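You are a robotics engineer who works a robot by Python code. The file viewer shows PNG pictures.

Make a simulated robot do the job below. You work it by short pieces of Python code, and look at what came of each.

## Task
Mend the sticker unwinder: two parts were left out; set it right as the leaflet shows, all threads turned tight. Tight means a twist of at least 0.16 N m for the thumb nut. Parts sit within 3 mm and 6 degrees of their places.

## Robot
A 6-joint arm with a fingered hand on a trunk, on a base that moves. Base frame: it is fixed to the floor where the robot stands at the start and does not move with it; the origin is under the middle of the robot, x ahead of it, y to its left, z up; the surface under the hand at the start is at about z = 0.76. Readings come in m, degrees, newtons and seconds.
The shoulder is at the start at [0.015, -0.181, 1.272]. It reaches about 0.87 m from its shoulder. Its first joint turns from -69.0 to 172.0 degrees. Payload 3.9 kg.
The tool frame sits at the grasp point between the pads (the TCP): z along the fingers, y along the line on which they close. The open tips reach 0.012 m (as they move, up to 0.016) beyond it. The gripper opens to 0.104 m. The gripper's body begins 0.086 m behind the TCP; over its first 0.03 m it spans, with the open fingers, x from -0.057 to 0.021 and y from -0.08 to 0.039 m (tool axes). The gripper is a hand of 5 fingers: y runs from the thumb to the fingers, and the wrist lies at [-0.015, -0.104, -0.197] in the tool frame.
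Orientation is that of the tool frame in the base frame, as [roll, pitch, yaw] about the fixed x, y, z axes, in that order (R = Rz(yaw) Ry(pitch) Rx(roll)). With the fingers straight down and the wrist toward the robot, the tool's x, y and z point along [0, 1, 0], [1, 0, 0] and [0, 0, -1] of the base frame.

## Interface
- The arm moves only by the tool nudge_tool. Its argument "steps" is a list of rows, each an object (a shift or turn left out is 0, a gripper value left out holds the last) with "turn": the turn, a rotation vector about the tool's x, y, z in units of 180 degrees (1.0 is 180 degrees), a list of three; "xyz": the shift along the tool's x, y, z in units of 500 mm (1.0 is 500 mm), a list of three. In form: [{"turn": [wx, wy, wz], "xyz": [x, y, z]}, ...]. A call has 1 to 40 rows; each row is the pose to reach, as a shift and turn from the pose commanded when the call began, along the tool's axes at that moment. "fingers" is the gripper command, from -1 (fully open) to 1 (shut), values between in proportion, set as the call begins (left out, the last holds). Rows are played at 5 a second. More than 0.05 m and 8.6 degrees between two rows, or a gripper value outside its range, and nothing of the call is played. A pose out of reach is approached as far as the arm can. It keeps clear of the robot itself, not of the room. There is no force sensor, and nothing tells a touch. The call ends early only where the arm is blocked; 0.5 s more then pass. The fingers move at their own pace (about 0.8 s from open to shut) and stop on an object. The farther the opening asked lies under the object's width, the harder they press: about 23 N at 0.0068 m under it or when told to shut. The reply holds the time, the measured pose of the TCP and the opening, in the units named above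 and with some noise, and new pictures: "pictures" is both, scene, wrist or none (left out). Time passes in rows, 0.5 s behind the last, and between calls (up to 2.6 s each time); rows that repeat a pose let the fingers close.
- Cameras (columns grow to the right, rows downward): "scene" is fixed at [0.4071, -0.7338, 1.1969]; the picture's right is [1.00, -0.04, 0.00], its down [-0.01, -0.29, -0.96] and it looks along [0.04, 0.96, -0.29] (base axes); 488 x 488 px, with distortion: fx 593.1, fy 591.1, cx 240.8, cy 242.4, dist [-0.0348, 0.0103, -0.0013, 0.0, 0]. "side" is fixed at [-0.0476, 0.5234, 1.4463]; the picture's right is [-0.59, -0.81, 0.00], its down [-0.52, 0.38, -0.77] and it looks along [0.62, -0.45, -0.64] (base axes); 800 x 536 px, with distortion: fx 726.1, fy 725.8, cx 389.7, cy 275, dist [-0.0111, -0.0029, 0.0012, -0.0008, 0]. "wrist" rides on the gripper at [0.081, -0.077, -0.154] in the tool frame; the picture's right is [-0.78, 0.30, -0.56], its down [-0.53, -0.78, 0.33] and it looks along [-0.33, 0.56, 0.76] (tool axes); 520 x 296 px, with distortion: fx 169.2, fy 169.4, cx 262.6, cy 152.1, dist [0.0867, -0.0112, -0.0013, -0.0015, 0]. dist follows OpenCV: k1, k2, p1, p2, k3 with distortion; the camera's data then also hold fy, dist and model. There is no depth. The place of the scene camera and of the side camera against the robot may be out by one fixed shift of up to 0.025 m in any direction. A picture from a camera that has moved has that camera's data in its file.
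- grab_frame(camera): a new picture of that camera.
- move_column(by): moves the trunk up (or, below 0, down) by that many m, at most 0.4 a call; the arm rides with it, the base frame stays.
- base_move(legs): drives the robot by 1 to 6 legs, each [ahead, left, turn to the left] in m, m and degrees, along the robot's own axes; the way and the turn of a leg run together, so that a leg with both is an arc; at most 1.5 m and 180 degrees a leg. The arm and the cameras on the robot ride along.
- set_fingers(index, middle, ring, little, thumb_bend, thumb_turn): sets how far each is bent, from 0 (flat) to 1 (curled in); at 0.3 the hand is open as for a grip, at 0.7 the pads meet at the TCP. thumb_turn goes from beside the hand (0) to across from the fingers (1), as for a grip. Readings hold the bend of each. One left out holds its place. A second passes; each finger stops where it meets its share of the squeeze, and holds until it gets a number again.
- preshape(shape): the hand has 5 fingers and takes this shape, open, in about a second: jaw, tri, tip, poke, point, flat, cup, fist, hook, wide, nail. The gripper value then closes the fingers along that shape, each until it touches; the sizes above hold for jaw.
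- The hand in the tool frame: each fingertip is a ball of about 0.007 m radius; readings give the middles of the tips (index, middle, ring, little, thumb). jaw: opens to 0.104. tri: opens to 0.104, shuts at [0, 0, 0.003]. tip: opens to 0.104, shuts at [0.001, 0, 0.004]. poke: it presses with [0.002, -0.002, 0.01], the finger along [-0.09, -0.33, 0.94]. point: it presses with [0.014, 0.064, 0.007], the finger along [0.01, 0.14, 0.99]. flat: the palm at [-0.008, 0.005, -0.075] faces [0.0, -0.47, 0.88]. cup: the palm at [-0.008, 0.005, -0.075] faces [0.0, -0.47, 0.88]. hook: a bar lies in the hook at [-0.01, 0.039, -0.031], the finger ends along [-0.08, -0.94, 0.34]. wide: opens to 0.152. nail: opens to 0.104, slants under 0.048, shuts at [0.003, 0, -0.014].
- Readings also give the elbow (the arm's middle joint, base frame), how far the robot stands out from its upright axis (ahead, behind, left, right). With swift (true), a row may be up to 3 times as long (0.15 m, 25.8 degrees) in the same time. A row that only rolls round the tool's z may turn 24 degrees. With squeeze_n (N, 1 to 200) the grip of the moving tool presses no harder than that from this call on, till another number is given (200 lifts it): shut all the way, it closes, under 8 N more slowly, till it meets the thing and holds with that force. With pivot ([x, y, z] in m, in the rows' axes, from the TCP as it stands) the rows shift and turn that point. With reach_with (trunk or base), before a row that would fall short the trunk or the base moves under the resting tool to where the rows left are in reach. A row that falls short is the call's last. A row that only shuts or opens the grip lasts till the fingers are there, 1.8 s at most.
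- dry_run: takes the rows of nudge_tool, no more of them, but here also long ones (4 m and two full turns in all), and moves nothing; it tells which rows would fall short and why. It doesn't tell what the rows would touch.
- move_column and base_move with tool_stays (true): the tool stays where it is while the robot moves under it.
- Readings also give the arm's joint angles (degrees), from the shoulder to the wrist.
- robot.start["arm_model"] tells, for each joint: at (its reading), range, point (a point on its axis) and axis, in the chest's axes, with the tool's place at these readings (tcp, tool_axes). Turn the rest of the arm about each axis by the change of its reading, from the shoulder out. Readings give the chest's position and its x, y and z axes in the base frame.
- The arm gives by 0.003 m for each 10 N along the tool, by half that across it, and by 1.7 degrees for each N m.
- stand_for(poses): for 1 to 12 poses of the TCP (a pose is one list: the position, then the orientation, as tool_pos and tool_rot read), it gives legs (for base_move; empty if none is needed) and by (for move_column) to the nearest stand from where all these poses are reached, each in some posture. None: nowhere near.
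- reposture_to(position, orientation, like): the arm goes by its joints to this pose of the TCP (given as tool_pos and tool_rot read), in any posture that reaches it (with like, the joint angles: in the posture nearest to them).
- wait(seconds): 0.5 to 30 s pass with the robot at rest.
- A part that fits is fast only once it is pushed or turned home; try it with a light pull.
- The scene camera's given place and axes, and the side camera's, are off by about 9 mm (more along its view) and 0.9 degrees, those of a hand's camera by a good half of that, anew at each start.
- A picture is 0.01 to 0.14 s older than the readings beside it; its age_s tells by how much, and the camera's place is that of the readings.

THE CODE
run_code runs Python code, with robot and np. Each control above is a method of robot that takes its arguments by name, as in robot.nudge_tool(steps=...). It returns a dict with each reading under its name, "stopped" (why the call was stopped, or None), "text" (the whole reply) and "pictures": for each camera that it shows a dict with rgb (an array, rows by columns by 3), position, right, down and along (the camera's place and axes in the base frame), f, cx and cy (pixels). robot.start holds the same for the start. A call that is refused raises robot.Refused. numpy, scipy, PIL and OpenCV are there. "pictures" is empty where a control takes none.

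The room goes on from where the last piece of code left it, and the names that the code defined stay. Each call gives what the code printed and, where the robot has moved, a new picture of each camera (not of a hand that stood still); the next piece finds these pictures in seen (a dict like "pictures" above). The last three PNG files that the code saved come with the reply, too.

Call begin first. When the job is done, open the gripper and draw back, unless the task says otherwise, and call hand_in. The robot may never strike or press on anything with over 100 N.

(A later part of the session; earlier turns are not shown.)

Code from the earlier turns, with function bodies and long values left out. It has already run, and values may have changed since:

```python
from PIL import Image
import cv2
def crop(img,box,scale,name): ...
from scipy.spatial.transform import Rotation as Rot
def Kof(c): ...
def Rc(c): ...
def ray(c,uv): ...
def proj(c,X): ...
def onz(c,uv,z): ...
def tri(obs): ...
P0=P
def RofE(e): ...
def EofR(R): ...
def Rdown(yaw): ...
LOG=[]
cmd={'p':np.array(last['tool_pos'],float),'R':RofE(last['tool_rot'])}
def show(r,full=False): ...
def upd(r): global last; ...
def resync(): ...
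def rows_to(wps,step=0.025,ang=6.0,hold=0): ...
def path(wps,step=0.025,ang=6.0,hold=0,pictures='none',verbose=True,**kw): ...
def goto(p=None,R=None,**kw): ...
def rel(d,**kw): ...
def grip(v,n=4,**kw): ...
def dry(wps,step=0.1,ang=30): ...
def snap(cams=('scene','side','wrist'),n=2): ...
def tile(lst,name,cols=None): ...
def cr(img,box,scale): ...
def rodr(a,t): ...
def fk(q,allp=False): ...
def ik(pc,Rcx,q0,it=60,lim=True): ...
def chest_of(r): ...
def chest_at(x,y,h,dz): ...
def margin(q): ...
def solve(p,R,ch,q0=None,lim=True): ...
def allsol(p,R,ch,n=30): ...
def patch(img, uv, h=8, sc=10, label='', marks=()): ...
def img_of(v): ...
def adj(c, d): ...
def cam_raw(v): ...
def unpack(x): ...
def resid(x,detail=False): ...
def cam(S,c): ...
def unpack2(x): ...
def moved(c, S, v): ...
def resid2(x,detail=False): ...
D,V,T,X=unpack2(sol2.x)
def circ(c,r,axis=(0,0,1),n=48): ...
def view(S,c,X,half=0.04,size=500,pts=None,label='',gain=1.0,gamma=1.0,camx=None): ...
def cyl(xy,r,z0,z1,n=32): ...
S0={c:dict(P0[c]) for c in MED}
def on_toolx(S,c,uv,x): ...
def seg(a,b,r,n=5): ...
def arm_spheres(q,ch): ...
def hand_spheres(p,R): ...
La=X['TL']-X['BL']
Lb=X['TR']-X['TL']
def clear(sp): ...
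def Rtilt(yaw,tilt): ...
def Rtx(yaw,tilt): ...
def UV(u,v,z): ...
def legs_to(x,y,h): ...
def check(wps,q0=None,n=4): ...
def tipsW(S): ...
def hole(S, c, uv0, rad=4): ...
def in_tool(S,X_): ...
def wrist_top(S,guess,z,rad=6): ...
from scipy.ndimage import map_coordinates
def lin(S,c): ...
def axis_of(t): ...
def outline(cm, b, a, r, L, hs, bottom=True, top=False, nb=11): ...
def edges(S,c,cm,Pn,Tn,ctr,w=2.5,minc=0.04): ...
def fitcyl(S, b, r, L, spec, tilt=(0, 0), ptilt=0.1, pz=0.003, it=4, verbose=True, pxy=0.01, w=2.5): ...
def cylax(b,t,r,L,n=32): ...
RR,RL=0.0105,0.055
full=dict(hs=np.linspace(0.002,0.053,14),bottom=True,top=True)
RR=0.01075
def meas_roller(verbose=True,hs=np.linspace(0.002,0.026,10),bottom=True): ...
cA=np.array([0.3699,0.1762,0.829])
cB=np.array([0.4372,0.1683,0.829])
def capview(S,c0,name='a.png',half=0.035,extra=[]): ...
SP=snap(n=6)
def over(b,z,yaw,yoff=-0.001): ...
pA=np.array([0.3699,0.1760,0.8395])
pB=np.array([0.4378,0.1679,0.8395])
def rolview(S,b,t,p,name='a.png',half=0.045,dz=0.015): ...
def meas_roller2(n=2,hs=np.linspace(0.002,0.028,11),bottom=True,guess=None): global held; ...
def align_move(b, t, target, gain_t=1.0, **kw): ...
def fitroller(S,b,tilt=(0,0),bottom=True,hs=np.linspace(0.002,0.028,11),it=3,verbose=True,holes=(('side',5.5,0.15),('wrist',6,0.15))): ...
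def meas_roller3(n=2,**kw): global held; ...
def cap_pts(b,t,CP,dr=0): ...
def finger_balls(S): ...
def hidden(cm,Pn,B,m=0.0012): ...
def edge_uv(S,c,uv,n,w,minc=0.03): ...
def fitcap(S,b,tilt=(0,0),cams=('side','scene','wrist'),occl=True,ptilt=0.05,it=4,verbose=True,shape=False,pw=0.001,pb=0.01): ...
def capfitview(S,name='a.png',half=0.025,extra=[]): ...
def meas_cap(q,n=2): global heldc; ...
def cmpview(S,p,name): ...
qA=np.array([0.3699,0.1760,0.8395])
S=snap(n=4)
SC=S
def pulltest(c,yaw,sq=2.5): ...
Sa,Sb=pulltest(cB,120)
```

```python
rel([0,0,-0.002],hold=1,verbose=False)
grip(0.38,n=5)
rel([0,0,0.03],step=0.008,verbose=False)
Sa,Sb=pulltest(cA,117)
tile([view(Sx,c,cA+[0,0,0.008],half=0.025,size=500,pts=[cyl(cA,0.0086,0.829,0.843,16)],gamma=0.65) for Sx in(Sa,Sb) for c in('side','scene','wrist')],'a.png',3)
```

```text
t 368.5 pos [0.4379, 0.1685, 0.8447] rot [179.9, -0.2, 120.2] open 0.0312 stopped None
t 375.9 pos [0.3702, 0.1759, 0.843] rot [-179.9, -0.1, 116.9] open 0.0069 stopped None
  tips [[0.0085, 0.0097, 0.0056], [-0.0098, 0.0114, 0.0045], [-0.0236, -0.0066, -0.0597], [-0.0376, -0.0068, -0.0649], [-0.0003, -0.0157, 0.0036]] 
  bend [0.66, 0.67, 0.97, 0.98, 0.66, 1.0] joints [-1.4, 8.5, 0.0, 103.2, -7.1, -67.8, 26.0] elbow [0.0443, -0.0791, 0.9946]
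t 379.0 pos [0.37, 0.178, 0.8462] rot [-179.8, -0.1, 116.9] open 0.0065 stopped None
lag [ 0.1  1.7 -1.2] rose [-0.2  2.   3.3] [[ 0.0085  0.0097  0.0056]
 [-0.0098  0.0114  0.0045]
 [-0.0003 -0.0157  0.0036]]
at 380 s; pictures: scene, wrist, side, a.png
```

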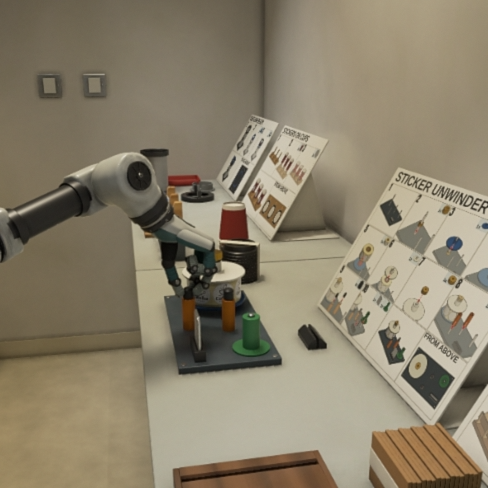

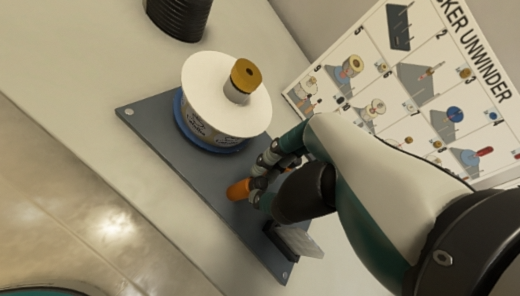

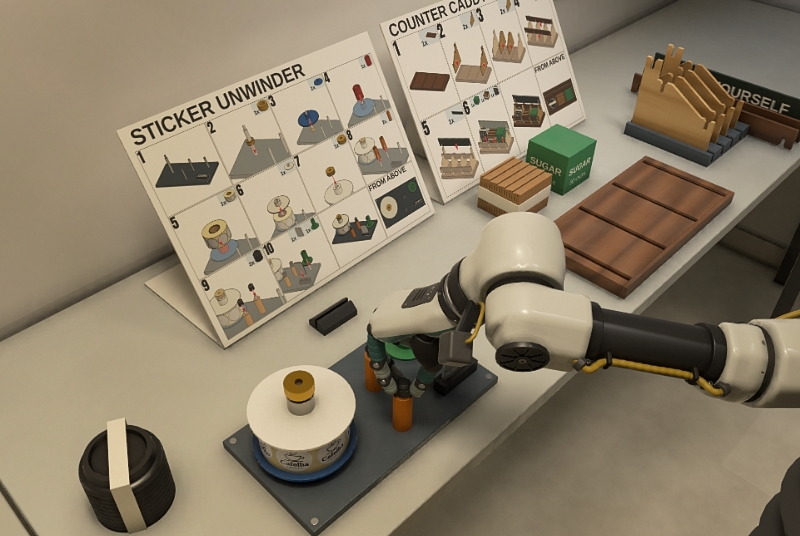

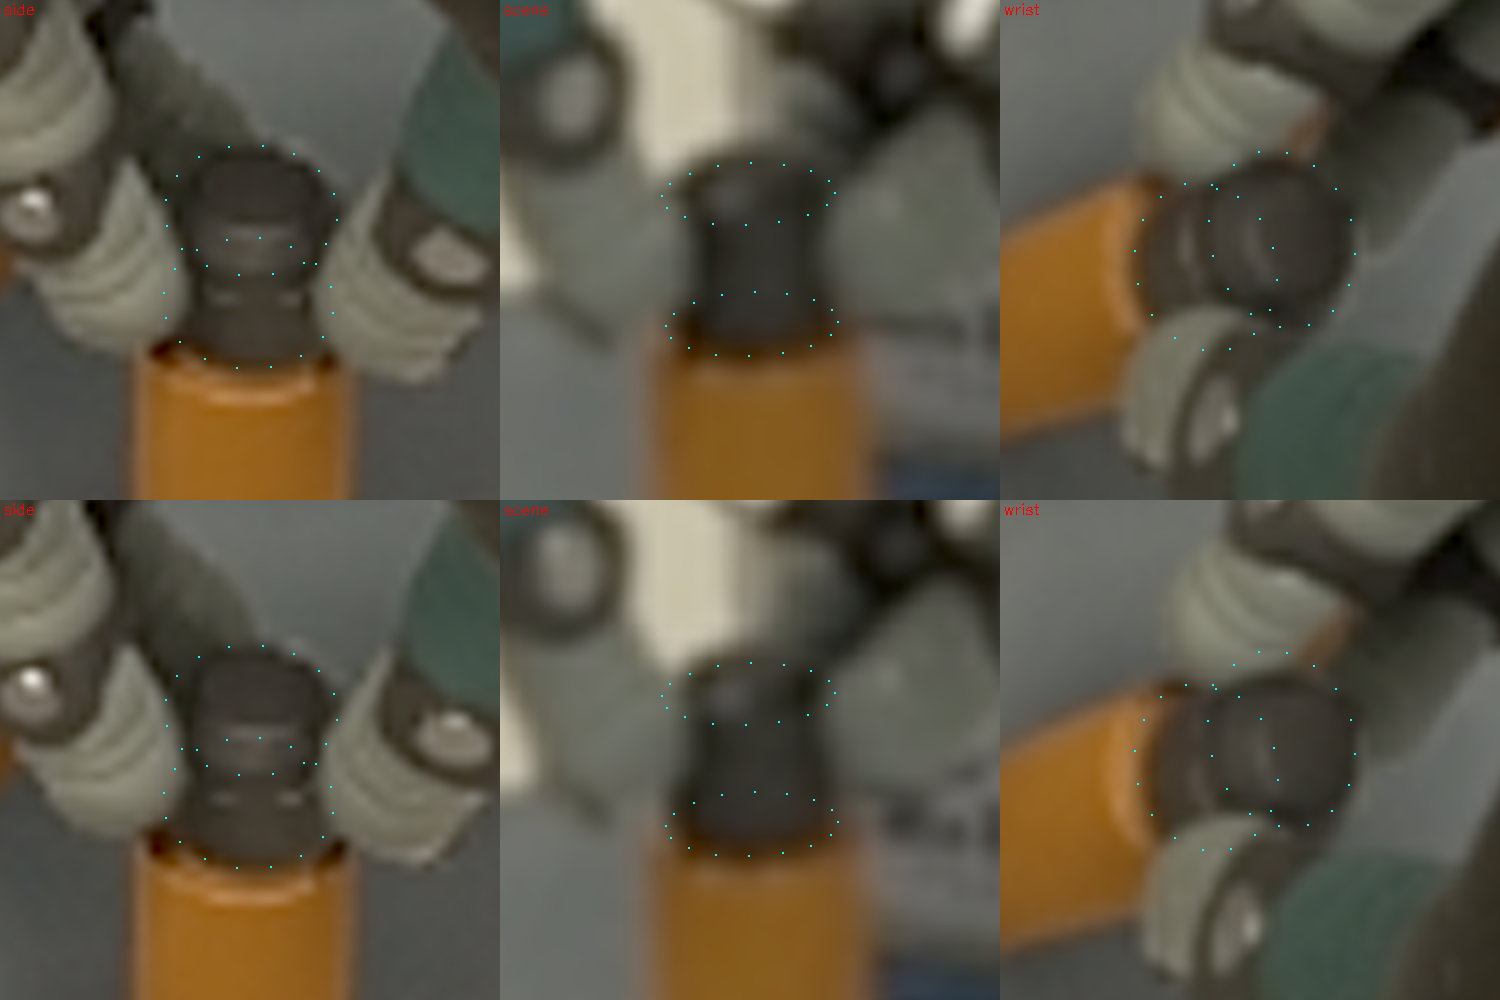

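```python
rel([0,0,-0.002],hold=1,verbose=False)
grip(0.38,n=5)
rel([0,0,0.035],step=0.008,verbose=False)
N=np.array([0.4133,0.2804,0.876])
w=[(np.array([0.38,0.19,0.92]),Rdown(125)),(N+[0,0,0.04],Rdown(145))]
check(w+[(N+[0,0,-0.002],Rdown(145)),(N+[0,0,-0.002],Rdown(100))])
goto(*w[0],hold=1,fingers=0.08)
SN0=snap(n=6)
nutspec=dict(hs=np.linspace(0.001,0.011,6),bottom=False,top=True)
bn,tn=fitcyl(SN0,[*N[:2],0.864],0.0155,0.012,{'side':nutspec,'scene':nutspec},ptilt=0.001)
goto(*w[1],step=0.015,hold=2)
S=snap(n=3)
npts=[cyl(bn,0.0155,0.864,0.876)]
tile([view(SN0,c,N-[0,0,0.012],half=0.035,size=520,gamma=0.6) for c in('wrist','side','scene')]+[view(S,c,N,half=0.05,size=520,pts=npts+[tipsW(S)],gamma=0.7) for c in('wrist','side','scene')],'a.png',3)
```

```text
t 382.7 pos [0.3696, 0.1779, 0.8463] rot [-179.9, -0.1, 116.9] open 0.031 stopped None
[0.38 0.19 0.92] True 32 [  4  14   0 112   3 -80  19] {'leaf': 0.247, 'wall': 0.425, 'lids': 0.193, 'unw': 0.04, 'table': 0.117}
[0.413 0.28  0.916] True 33 [ 19  10   0  94  13 -76  -4] {'leaf': 0.218, 'wall': 0.375, 'lids': 0.107, 'unw': 0.026, 'table': 0.143}
[0.413 0.28  0.874] True 32 [ 18   9   0  88  13 -69  -6] {'leaf': 0.197, 'wall': 0.375, 'lids': 0.083, 'unw': -0.005, 'table': 0.101}
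[0.413 0.28  0.874] True 21 [ 20  -2   0  80 -26 -72  42] {'leaf': 0.191, 'wall': 0.377, 'lids': 0.084, 'unw': -0.005, 'table': 0.101}
every row is in reach
t 384.9 pos [0.3804, 0.1917, 0.9185] rot [-179.9, 0.1, 125.0] open 0.0443 stopped None
fit b [0.4139 0.2804 0.8632] tilt deg [ 0. -0.] dr mm [0.42 0.97] {'side': (23, 0.13), 'scene': (22, 0.22)}
t 390.6 pos [0.4146, 0.281, 0.9161] rot [180.0, 0.2, 144.8] open 0.0443 stopped None
at 392 s; pictures: scene, wrist, side, a.png
```

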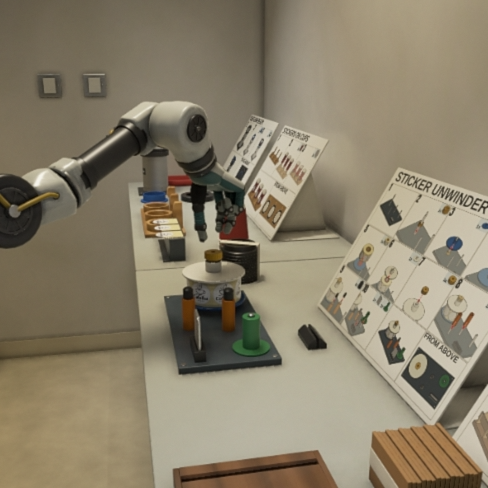

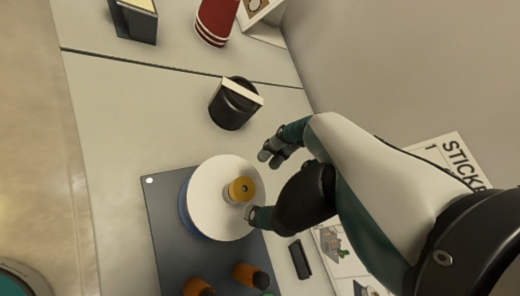

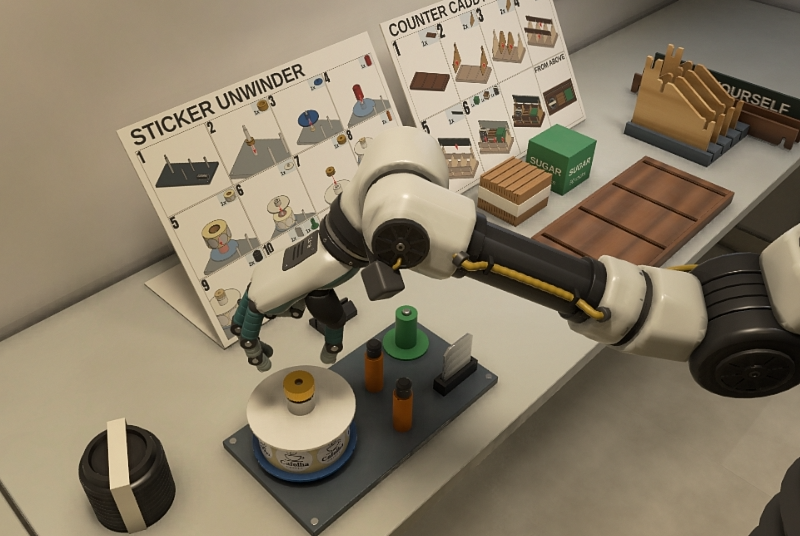

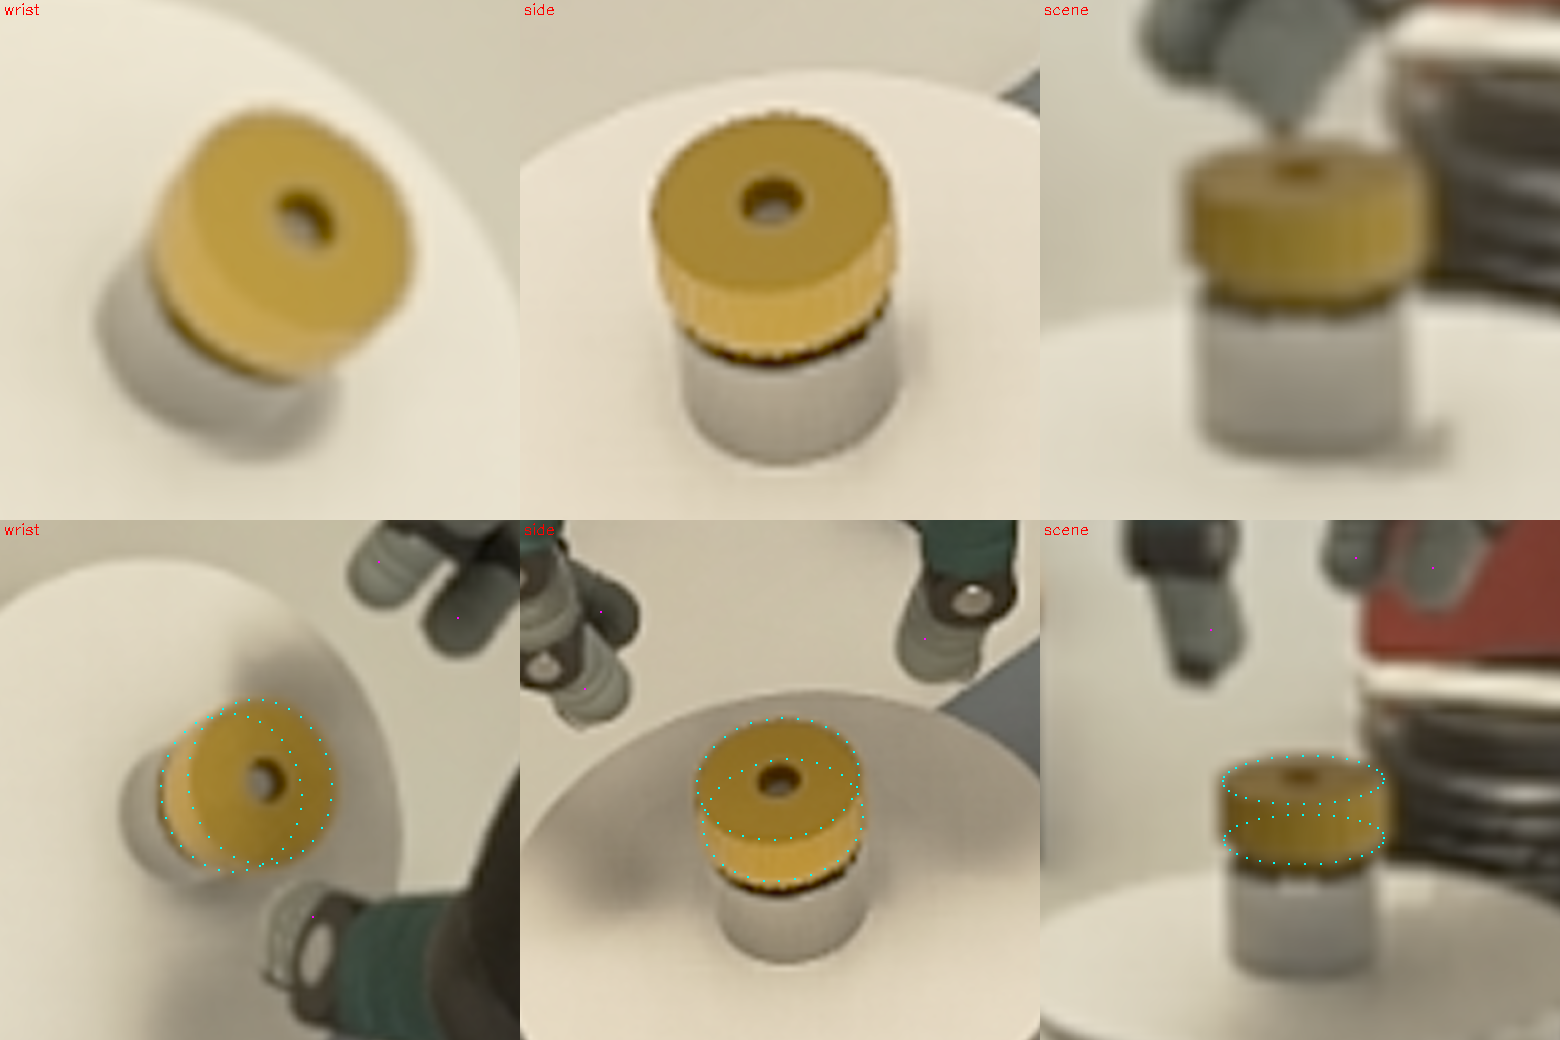

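```python
NC=np.array([0.4136,0.2804])
def knurl(S,span=40,nt=None,th0=None):
    cm=cam(S,'side');d=cm['position'][:2]-NC;a0=np.arctan2(d[1],d[0]) if th0 is None else th0
    th=a0+np.radians(np.linspace(-span,span,161));img=lin(S,'side')[...,:2].mean(-1);pr=0
    for z in np.linspace(0.8645,0.8725,9):
        uv=proj(cm,np.c_[NC[0]+0.0158*np.cos(th),NC[1]+0.0158*np.sin(th),np.full(len(th),z)])
        pr=pr+map_coordinates(img,[uv[:,1],uv[:,0]],order=3)/9
    pr=(pr-np.polyval(np.polyfit(th-a0,pr,5),th-a0))*np.hanning(len(th))
    if nt is None:
        ns=np.arange(15,70);A=[abs((pr*np.exp(-1j*n*th)).mean()) for n in ns];return ns,np.array(A)
    c=(pr*np.exp(-1j*nt*(th-a0))).mean();return -np.degrees(np.angle(c))/nt,abs(c)*1e3
for Sx in(S0,SP,SN0,S):
    ns,A=knurl(Sx);print(ns[A.argmax()],(A.max()*1e3).round(2),(np.median(A)*1e3).round(2))
NT=int(ns[A.argmax()])
print([np.round(knurl(Sx,nt=NT),2) for Sx in(S0,SP,SC,SN0,S)])
goto(np.r_[NC,0.8735],Rdown(145),step=0.008,hold=2)
S=snap();print(in_tool(S,np.r_[NC,0.869]),knurl(S,nt=NT))
tile([view(S,c,N,half=0.05,size=520,pts=npts+[tipsW(S)],gamma=0.7) for c in('wrist','side','scene')],'a.png',3)
```

```text
33 0.96 0.12
33 0.79 0.18
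32 0.8 0.17
36 0.75 0.21
[array([4.77, 0.62]), array([-4.83,  0.55]), array([4.21, 0.45]), array([3.77, 0.43]), array([4.81, 0.75])]
t 393.7 pos [0.4133, 0.2801, 0.873] rot [-179.9, 0.2, 144.8] open 0.0443 stopped None
[-0.0001  0.0004  0.0042] (np.float64(4.570696405181964), np.float64(0.7515517851604654))
at 395 s; pictures: scene, wrist, side, a.png
```

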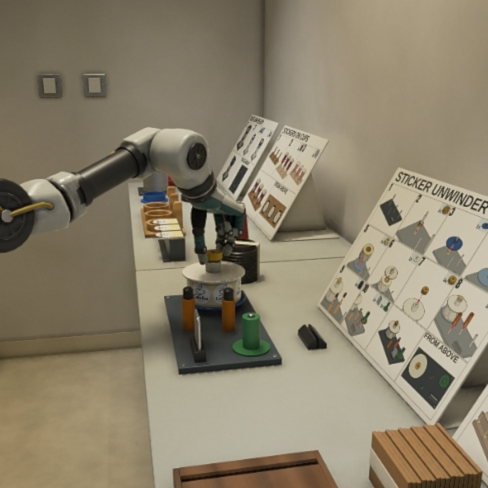

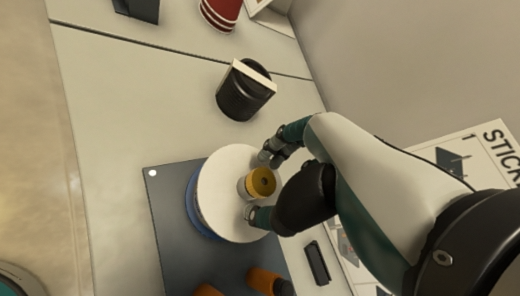

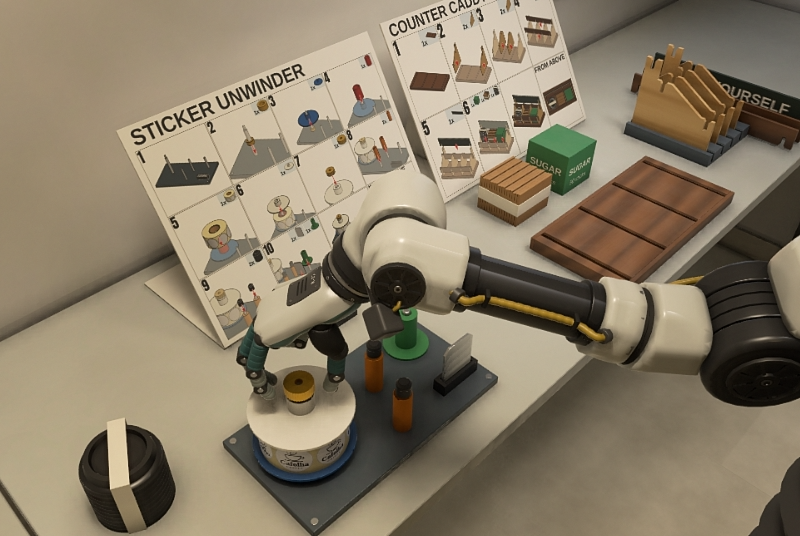

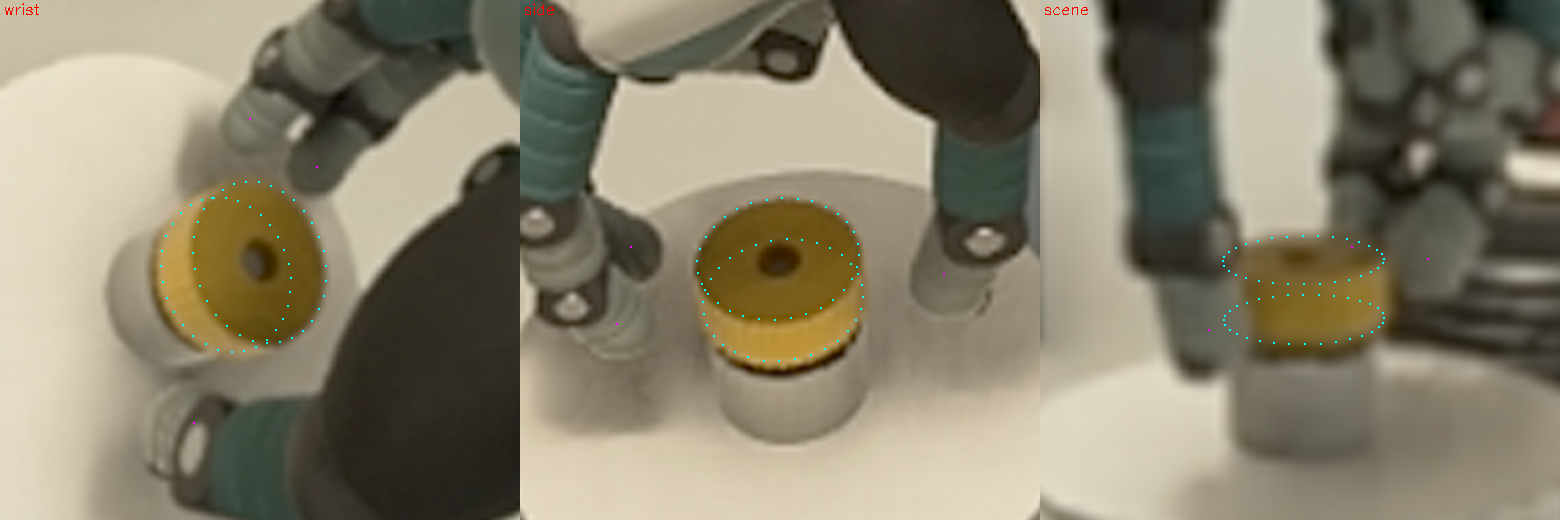

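```python
NT=34
r=grip(1.0,n=8,squeeze_n=7,verbose=False)
r=grip(1.0,n=3,squeeze_n=10);show(r,True)
TW=[]
def tw_meas():
    S=snap(cams=('side','wrist'),n=2);TW.append(S)
    lag=np.degrees(Rot.from_matrix(S['R']@cmd['R'].T).as_rotvec())
    print('yaw cmd %.1f'%EofR(cmd['R'])[2],'lag',lag.round(2),'knurl',np.round(knurl(S,span=32,nt=NT),2),'tips',(S['tips'][[0,1,4],:2]*1e3).round(1).ravel(),'dp',((S['p']-cmd['p'])*1e3).round(1))
    return S
S=tw_meas()
for k in range(1,7):
    r=goto(R=Rdown(145-3*k),ang=1.5,hold=1,verbose=False);S=tw_meas()
    if r['stopped']:break
tile([view(Sx,'side',N-[0,0,0.005],half=0.035,size=390,gamma=0.8) for Sx in TW],'a.png',4)
```

```text
t 397.8 pos [0.4131, 0.2798, 0.873] rot [-179.9, 0.2, 144.8] open 0.0252 stopped None
t 397.8 pos [0.4131, 0.2798, 0.873] rot [-179.9, 0.2, 144.8] open 0.0252 stopped None
  tips [[0.0089, 0.0203, 0.0032], [-0.009, 0.0193, 0.0038], [-0.0249, -0.005, -0.0647], [-0.0369, -0.0062, -0.0696], [0.0, -0.0195, 0.0033]] 
  bend [0.6, 0.6, 1.0, 1.0, 0.61, 1.0] joints [17.7, 8.8, 0.0, 88.8, 11.9, -69.4, -5.6] elbow [0.1158, -0.0002, 1.0209]
yaw cmd 145.0 lag [-0.2  -0.11 -0.2 ] knurl [-3.38  0.82] tips [  8.9  20.3  -9.   19.3   0.  -19.5] dp [-0.5 -0.6 -0.4]
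yaw cmd 142.0 lag [-0.02  0.14  0.1 ] knurl [-3.19  0.39] tips [  8.9  20.3  -9.   19.3  -0.2 -20.9] dp [-0.5  0.6 -0.3]
yaw cmd 139.0 lag [-0.09  0.21  0.3 ] knurl [5.28 0.04] tips [  9.3  19.5  -9.5  19.3  -1.4 -20. ] dp [-0.4  0.6 -0.6]
yaw cmd 136.0 lag [-0.   0.   0.4] knurl [1.61 0.4 ] tips [  9.   19.2  -9.4  20.4  -1.9 -19.3] dp [-1.6  0.2  0.1]
yaw cmd 133.0 lag [-0.15 -0.14  0.3 ] knurl [1.89 0.93] tips [  8.9  20.1  -9.4  19.2  -1.4 -19.6] dp [ 0.5 -1.5  1.4]
yaw cmd 130.0 lag [-0.01 -0.14  0.2 ] knurl [2.26 0.91] tips [  8.9  20.1  -9.4  19.2  -1.4 -19.6] dp [-0.3 -1.1  0.3]
yaw cmd 127.0 lag [-0.18 -0.26  0.7 ] knurl [1.6  1.34] tips [  8.9  20.1  -9.4  19.2  -0.9 -18.6] dp [-0.4 -1.6  0.3]
at 409 s; pictures: scene, wrist, side, a.png
```

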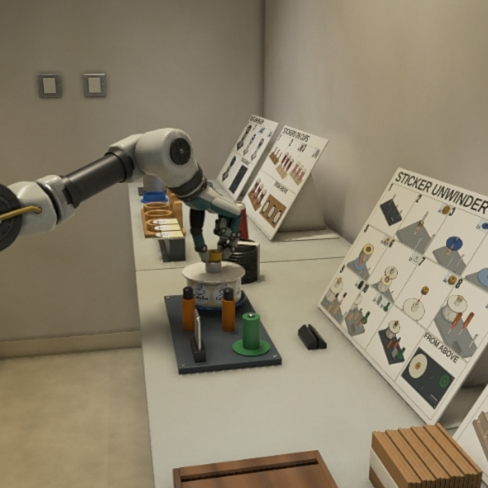

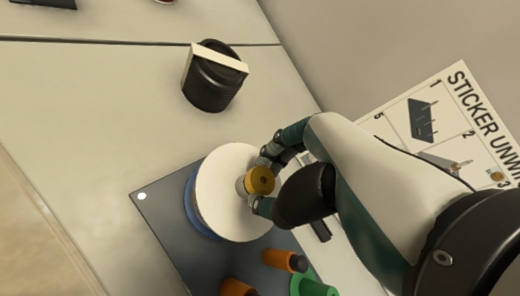

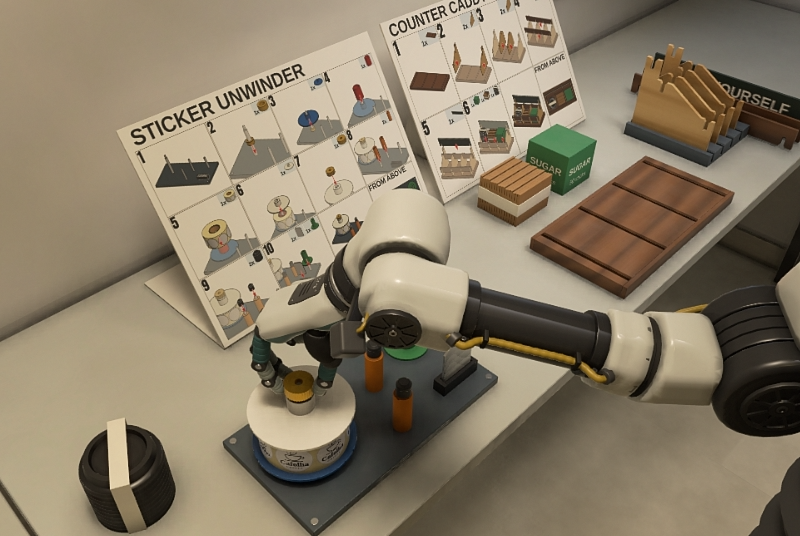

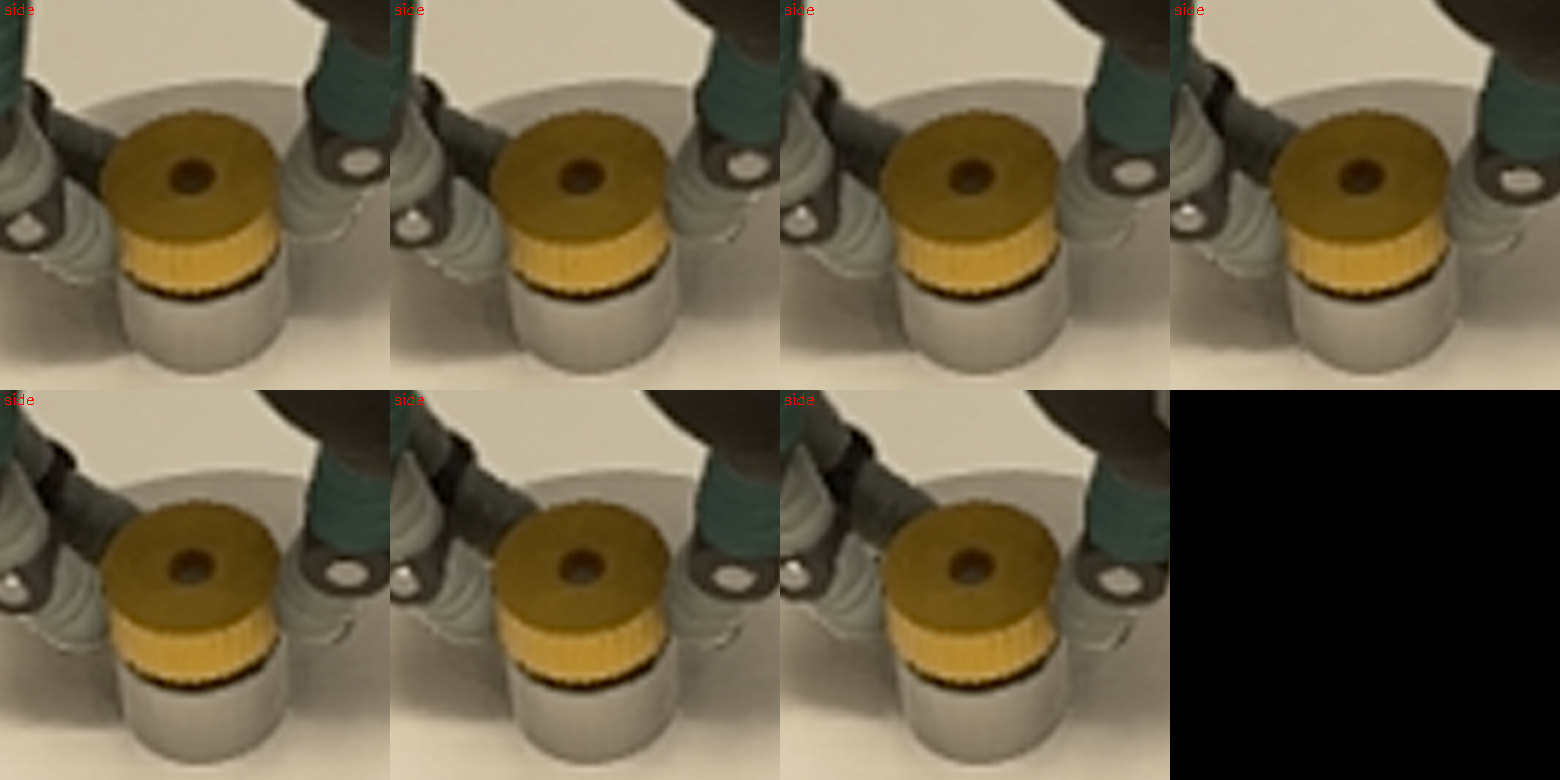

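```python
def unwrap_band(S,span=45,z0=0.858,z1=0.877):
    cm=cam(S,'side');d=cm['position'][:2]-NC;a0=np.arctan2(d[1],d[0]);th=a0+np.radians(np.linspace(-span,span,361));img=lin(S,'side')[...,:2].mean(-1)
    rows=[]
    for z in np.linspace(z1,z0,39):
        uv=proj(cm,np.c_[NC[0]+0.0158*np.cos(th),NC[1]+0.0158*np.sin(th),np.full(len(th),z)]);rows.append(map_coordinates(img,[uv[:,1],uv[:,0]],order=3))
    return np.array(rows)
from scipy.ndimage import gaussian_filter1d
def bandimg(L,name):
    ims=[]
    for Sx in L:
        B=unwrap_band(Sx);H=B-gaussian_filter1d(B,20,axis=1)
        ims.append(Image.fromarray(np.clip(128+H*2500,0,255).astype(np.uint8)).resize((1083,117)).convert('RGB'))
    tile(ims,name,1)
before=np.mean([EofR(RofE(robot.wait(seconds=0.5)['tool_rot']))[2] for i in range(3)])
r=grip(0.1,n=5)
Srel=snap(n=3);print('yaw held',before,'released',EofR(Srel['R'])[2])
bandimg([SN0,LOG[TW[0]['i']-1]]+TW+[Srel],'a.png')
```

```text
t 412.9 pos [0.4137, 0.28, 0.8721] rot [-180.0, 0.1, 126.9] open 0.047 stopped None
yaw held 127.69999999999999 released 126.89999999999999
at 414 s; pictures: scene, wrist, side, a.png
```

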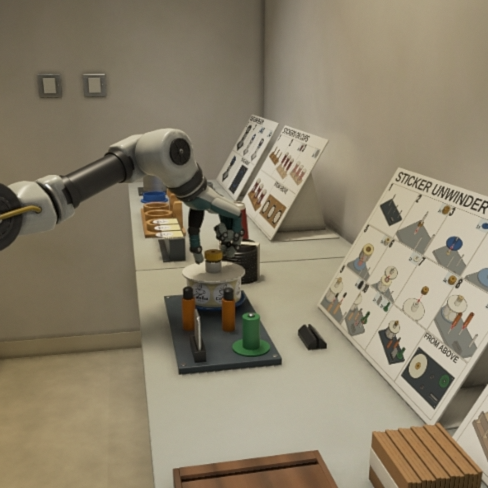

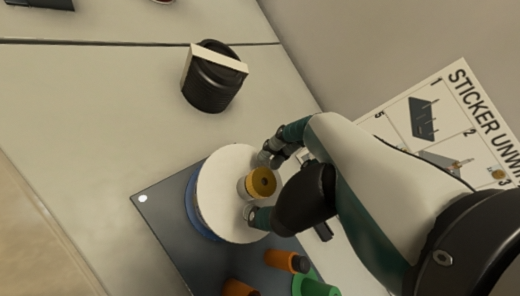

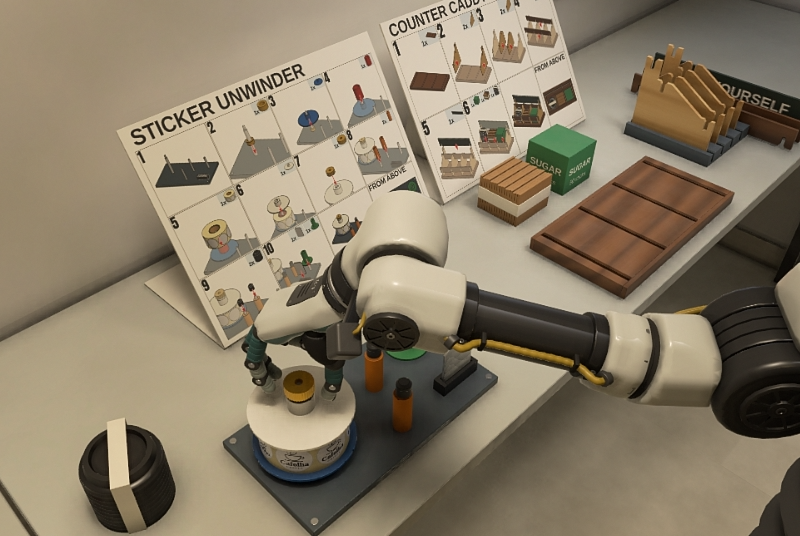

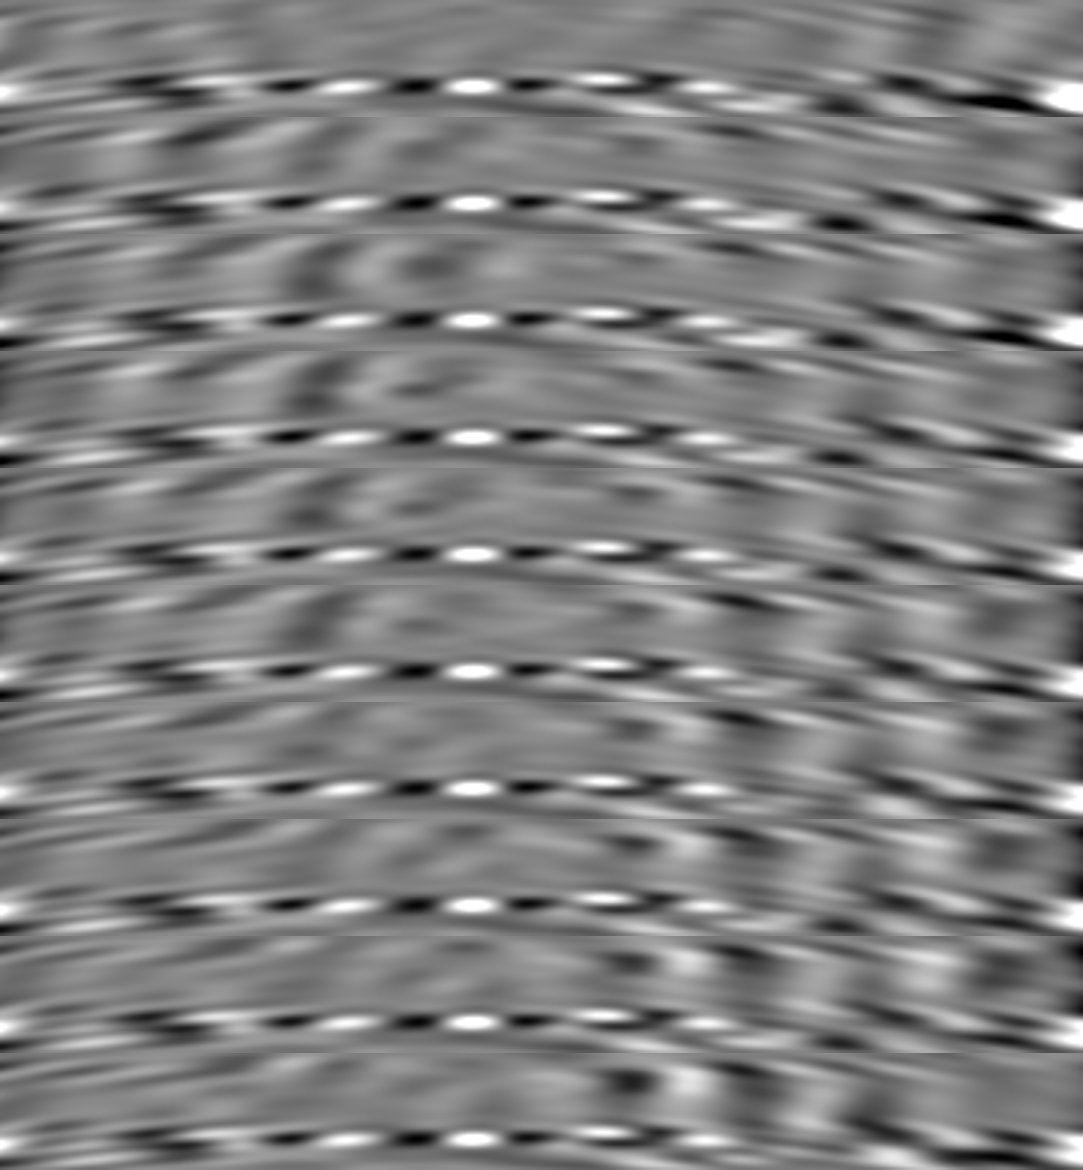

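```python
rel([0,0,0.06],step=0.012,verbose=False)
w=[(np.array([0.36,0.24,1.02]),Rdown(130))];check(w)
goto(*w[0],step=0.02,hold=1,fingers=-1.0,squeeze_n=200)
w=[(np.array([0.25,0.22,1.0]),Rdown(130))];check(w)
SF=snap(n=5)
for p in(pA,pB): fitcyl(SF,[*p[:2],0.7715],RR,RL,{'side':dict(full,top=False),'scene':dict(full,top=False)},ptilt=0.01)
for p in(cA,cB): fitcap(SF,p,cams=('side','scene'),occl=False,ptilt=0.02)
# leaflet, rectified from the closest hand camera pictures
def rect(S,c,W=1300,H=920):
    cm=cam(S,c);a,b=np.meshgrid(np.linspace(0,1,W),np.linspace(1,0,H))
    Pw=X['BL']+a.reshape(-1,1)*Lb+b.reshape(-1,1)*La;Xc=(Pw-cm['position'])@Rc(cm);x=Xc[:,0]/Xc[:,2];y=Xc[:,1]/Xc[:,2];r2=x*x+y*y;k=cm['dist'];f=1+k[0]*r2+k[1]*r2**2
    u=(x*f+2*k[2]*x*y+k[3]*(r2+2*x*x))*cm['f']+cm['cx'];v=(y*f+k[2]*(r2+2*y*y)+2*k[3]*x*y)*cm['fy']+cm['cy']
    img=S[c]['f32'] if 'f32' in S[c] else S[c]['rgb'].astype(np.float32)
    return Image.fromarray(np.clip(cv2.remap(img,u.reshape(H,W).astype(np.float32),v.reshape(H,W).astype(np.float32),cv2.INTER_CUBIC),0,255).astype(np.uint8))
tile([rect(SP,'wrist').crop((0,280,1300,920)),rect(S0,'side').crop((0,280,1300,920))],'a.png',1)
d=[Image.fromarray(np.clip(np.abs(SF[c]['f32']-P0[c]['rgb'])*3,0,255).astype(np.uint8)) for c in('side','scene')];tile(d,'b.png',2)
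tile([cr(SF['side']['rgb'],(210,290,510,536),3),cr(SF['scene']['rgb'],(150,235,300,385),4.9)],'c.png',2)
```

```text
[0.36 0.24 1.02] True 16 [ 18   5   0 118  -1 -99   9] {'leaf': 0.244, 'wall': 0.394, 'lids': 0.146, 'unw': 0.066, 'table': 0.182}
every row is in reach
t 417.5 pos [0.359, 0.2384, 1.0193] rot [179.5, 0.0, 129.8] open 0.1013 stopped None
[0.25 0.22 1.  ] True 4 [  5 -19   0 131 -22 -96  -6] {'leaf': 0.335, 'wall': 0.467, 'lids': 0.231, 'unw': 0.134, 'table': 0.228}
would fall short: row 2 (row 2: the arm would meet the robot's body; short by 0.042 m and 0.0 degrees; the last pose is in reach with the trunk moved by -0.05 m; with reach_with the robot looks for a place from which the rows are in reach)
fit b [0.3695 0.1766 0.7723] tilt deg [0.26 0.23] dr mm [ 0.23 -0.74] {'side': (39, 0.13), 'scene': (39, 0.3)}
fit b [0.4371 0.1682 0.7718] tilt deg [ 0.29 -0.19] dr mm [0.   0.01] {'side': (39, 0.06), 'scene': (39, 0.16)}
cap [0.3693 0.1767 0.8281] tilt [ 0.1 -1.9] sd [0.18 0.22 0.14] [1.  1.2] wshift [-0.  0. -0.]  {'side': (63, 0.39), 'scene': (40, 0.34)}
cap [0.4373 0.1681 0.8286] tilt [ 0.7 -1.3] sd [0.17 0.2  0.14] [1.  1.2] wshift [0. 0. 0.]  {'side': (59, 0.34), 'scene': (40, 0.29)}
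at 420 s; pictures: scene, wrist, side, a.png, b.png, c.png
```

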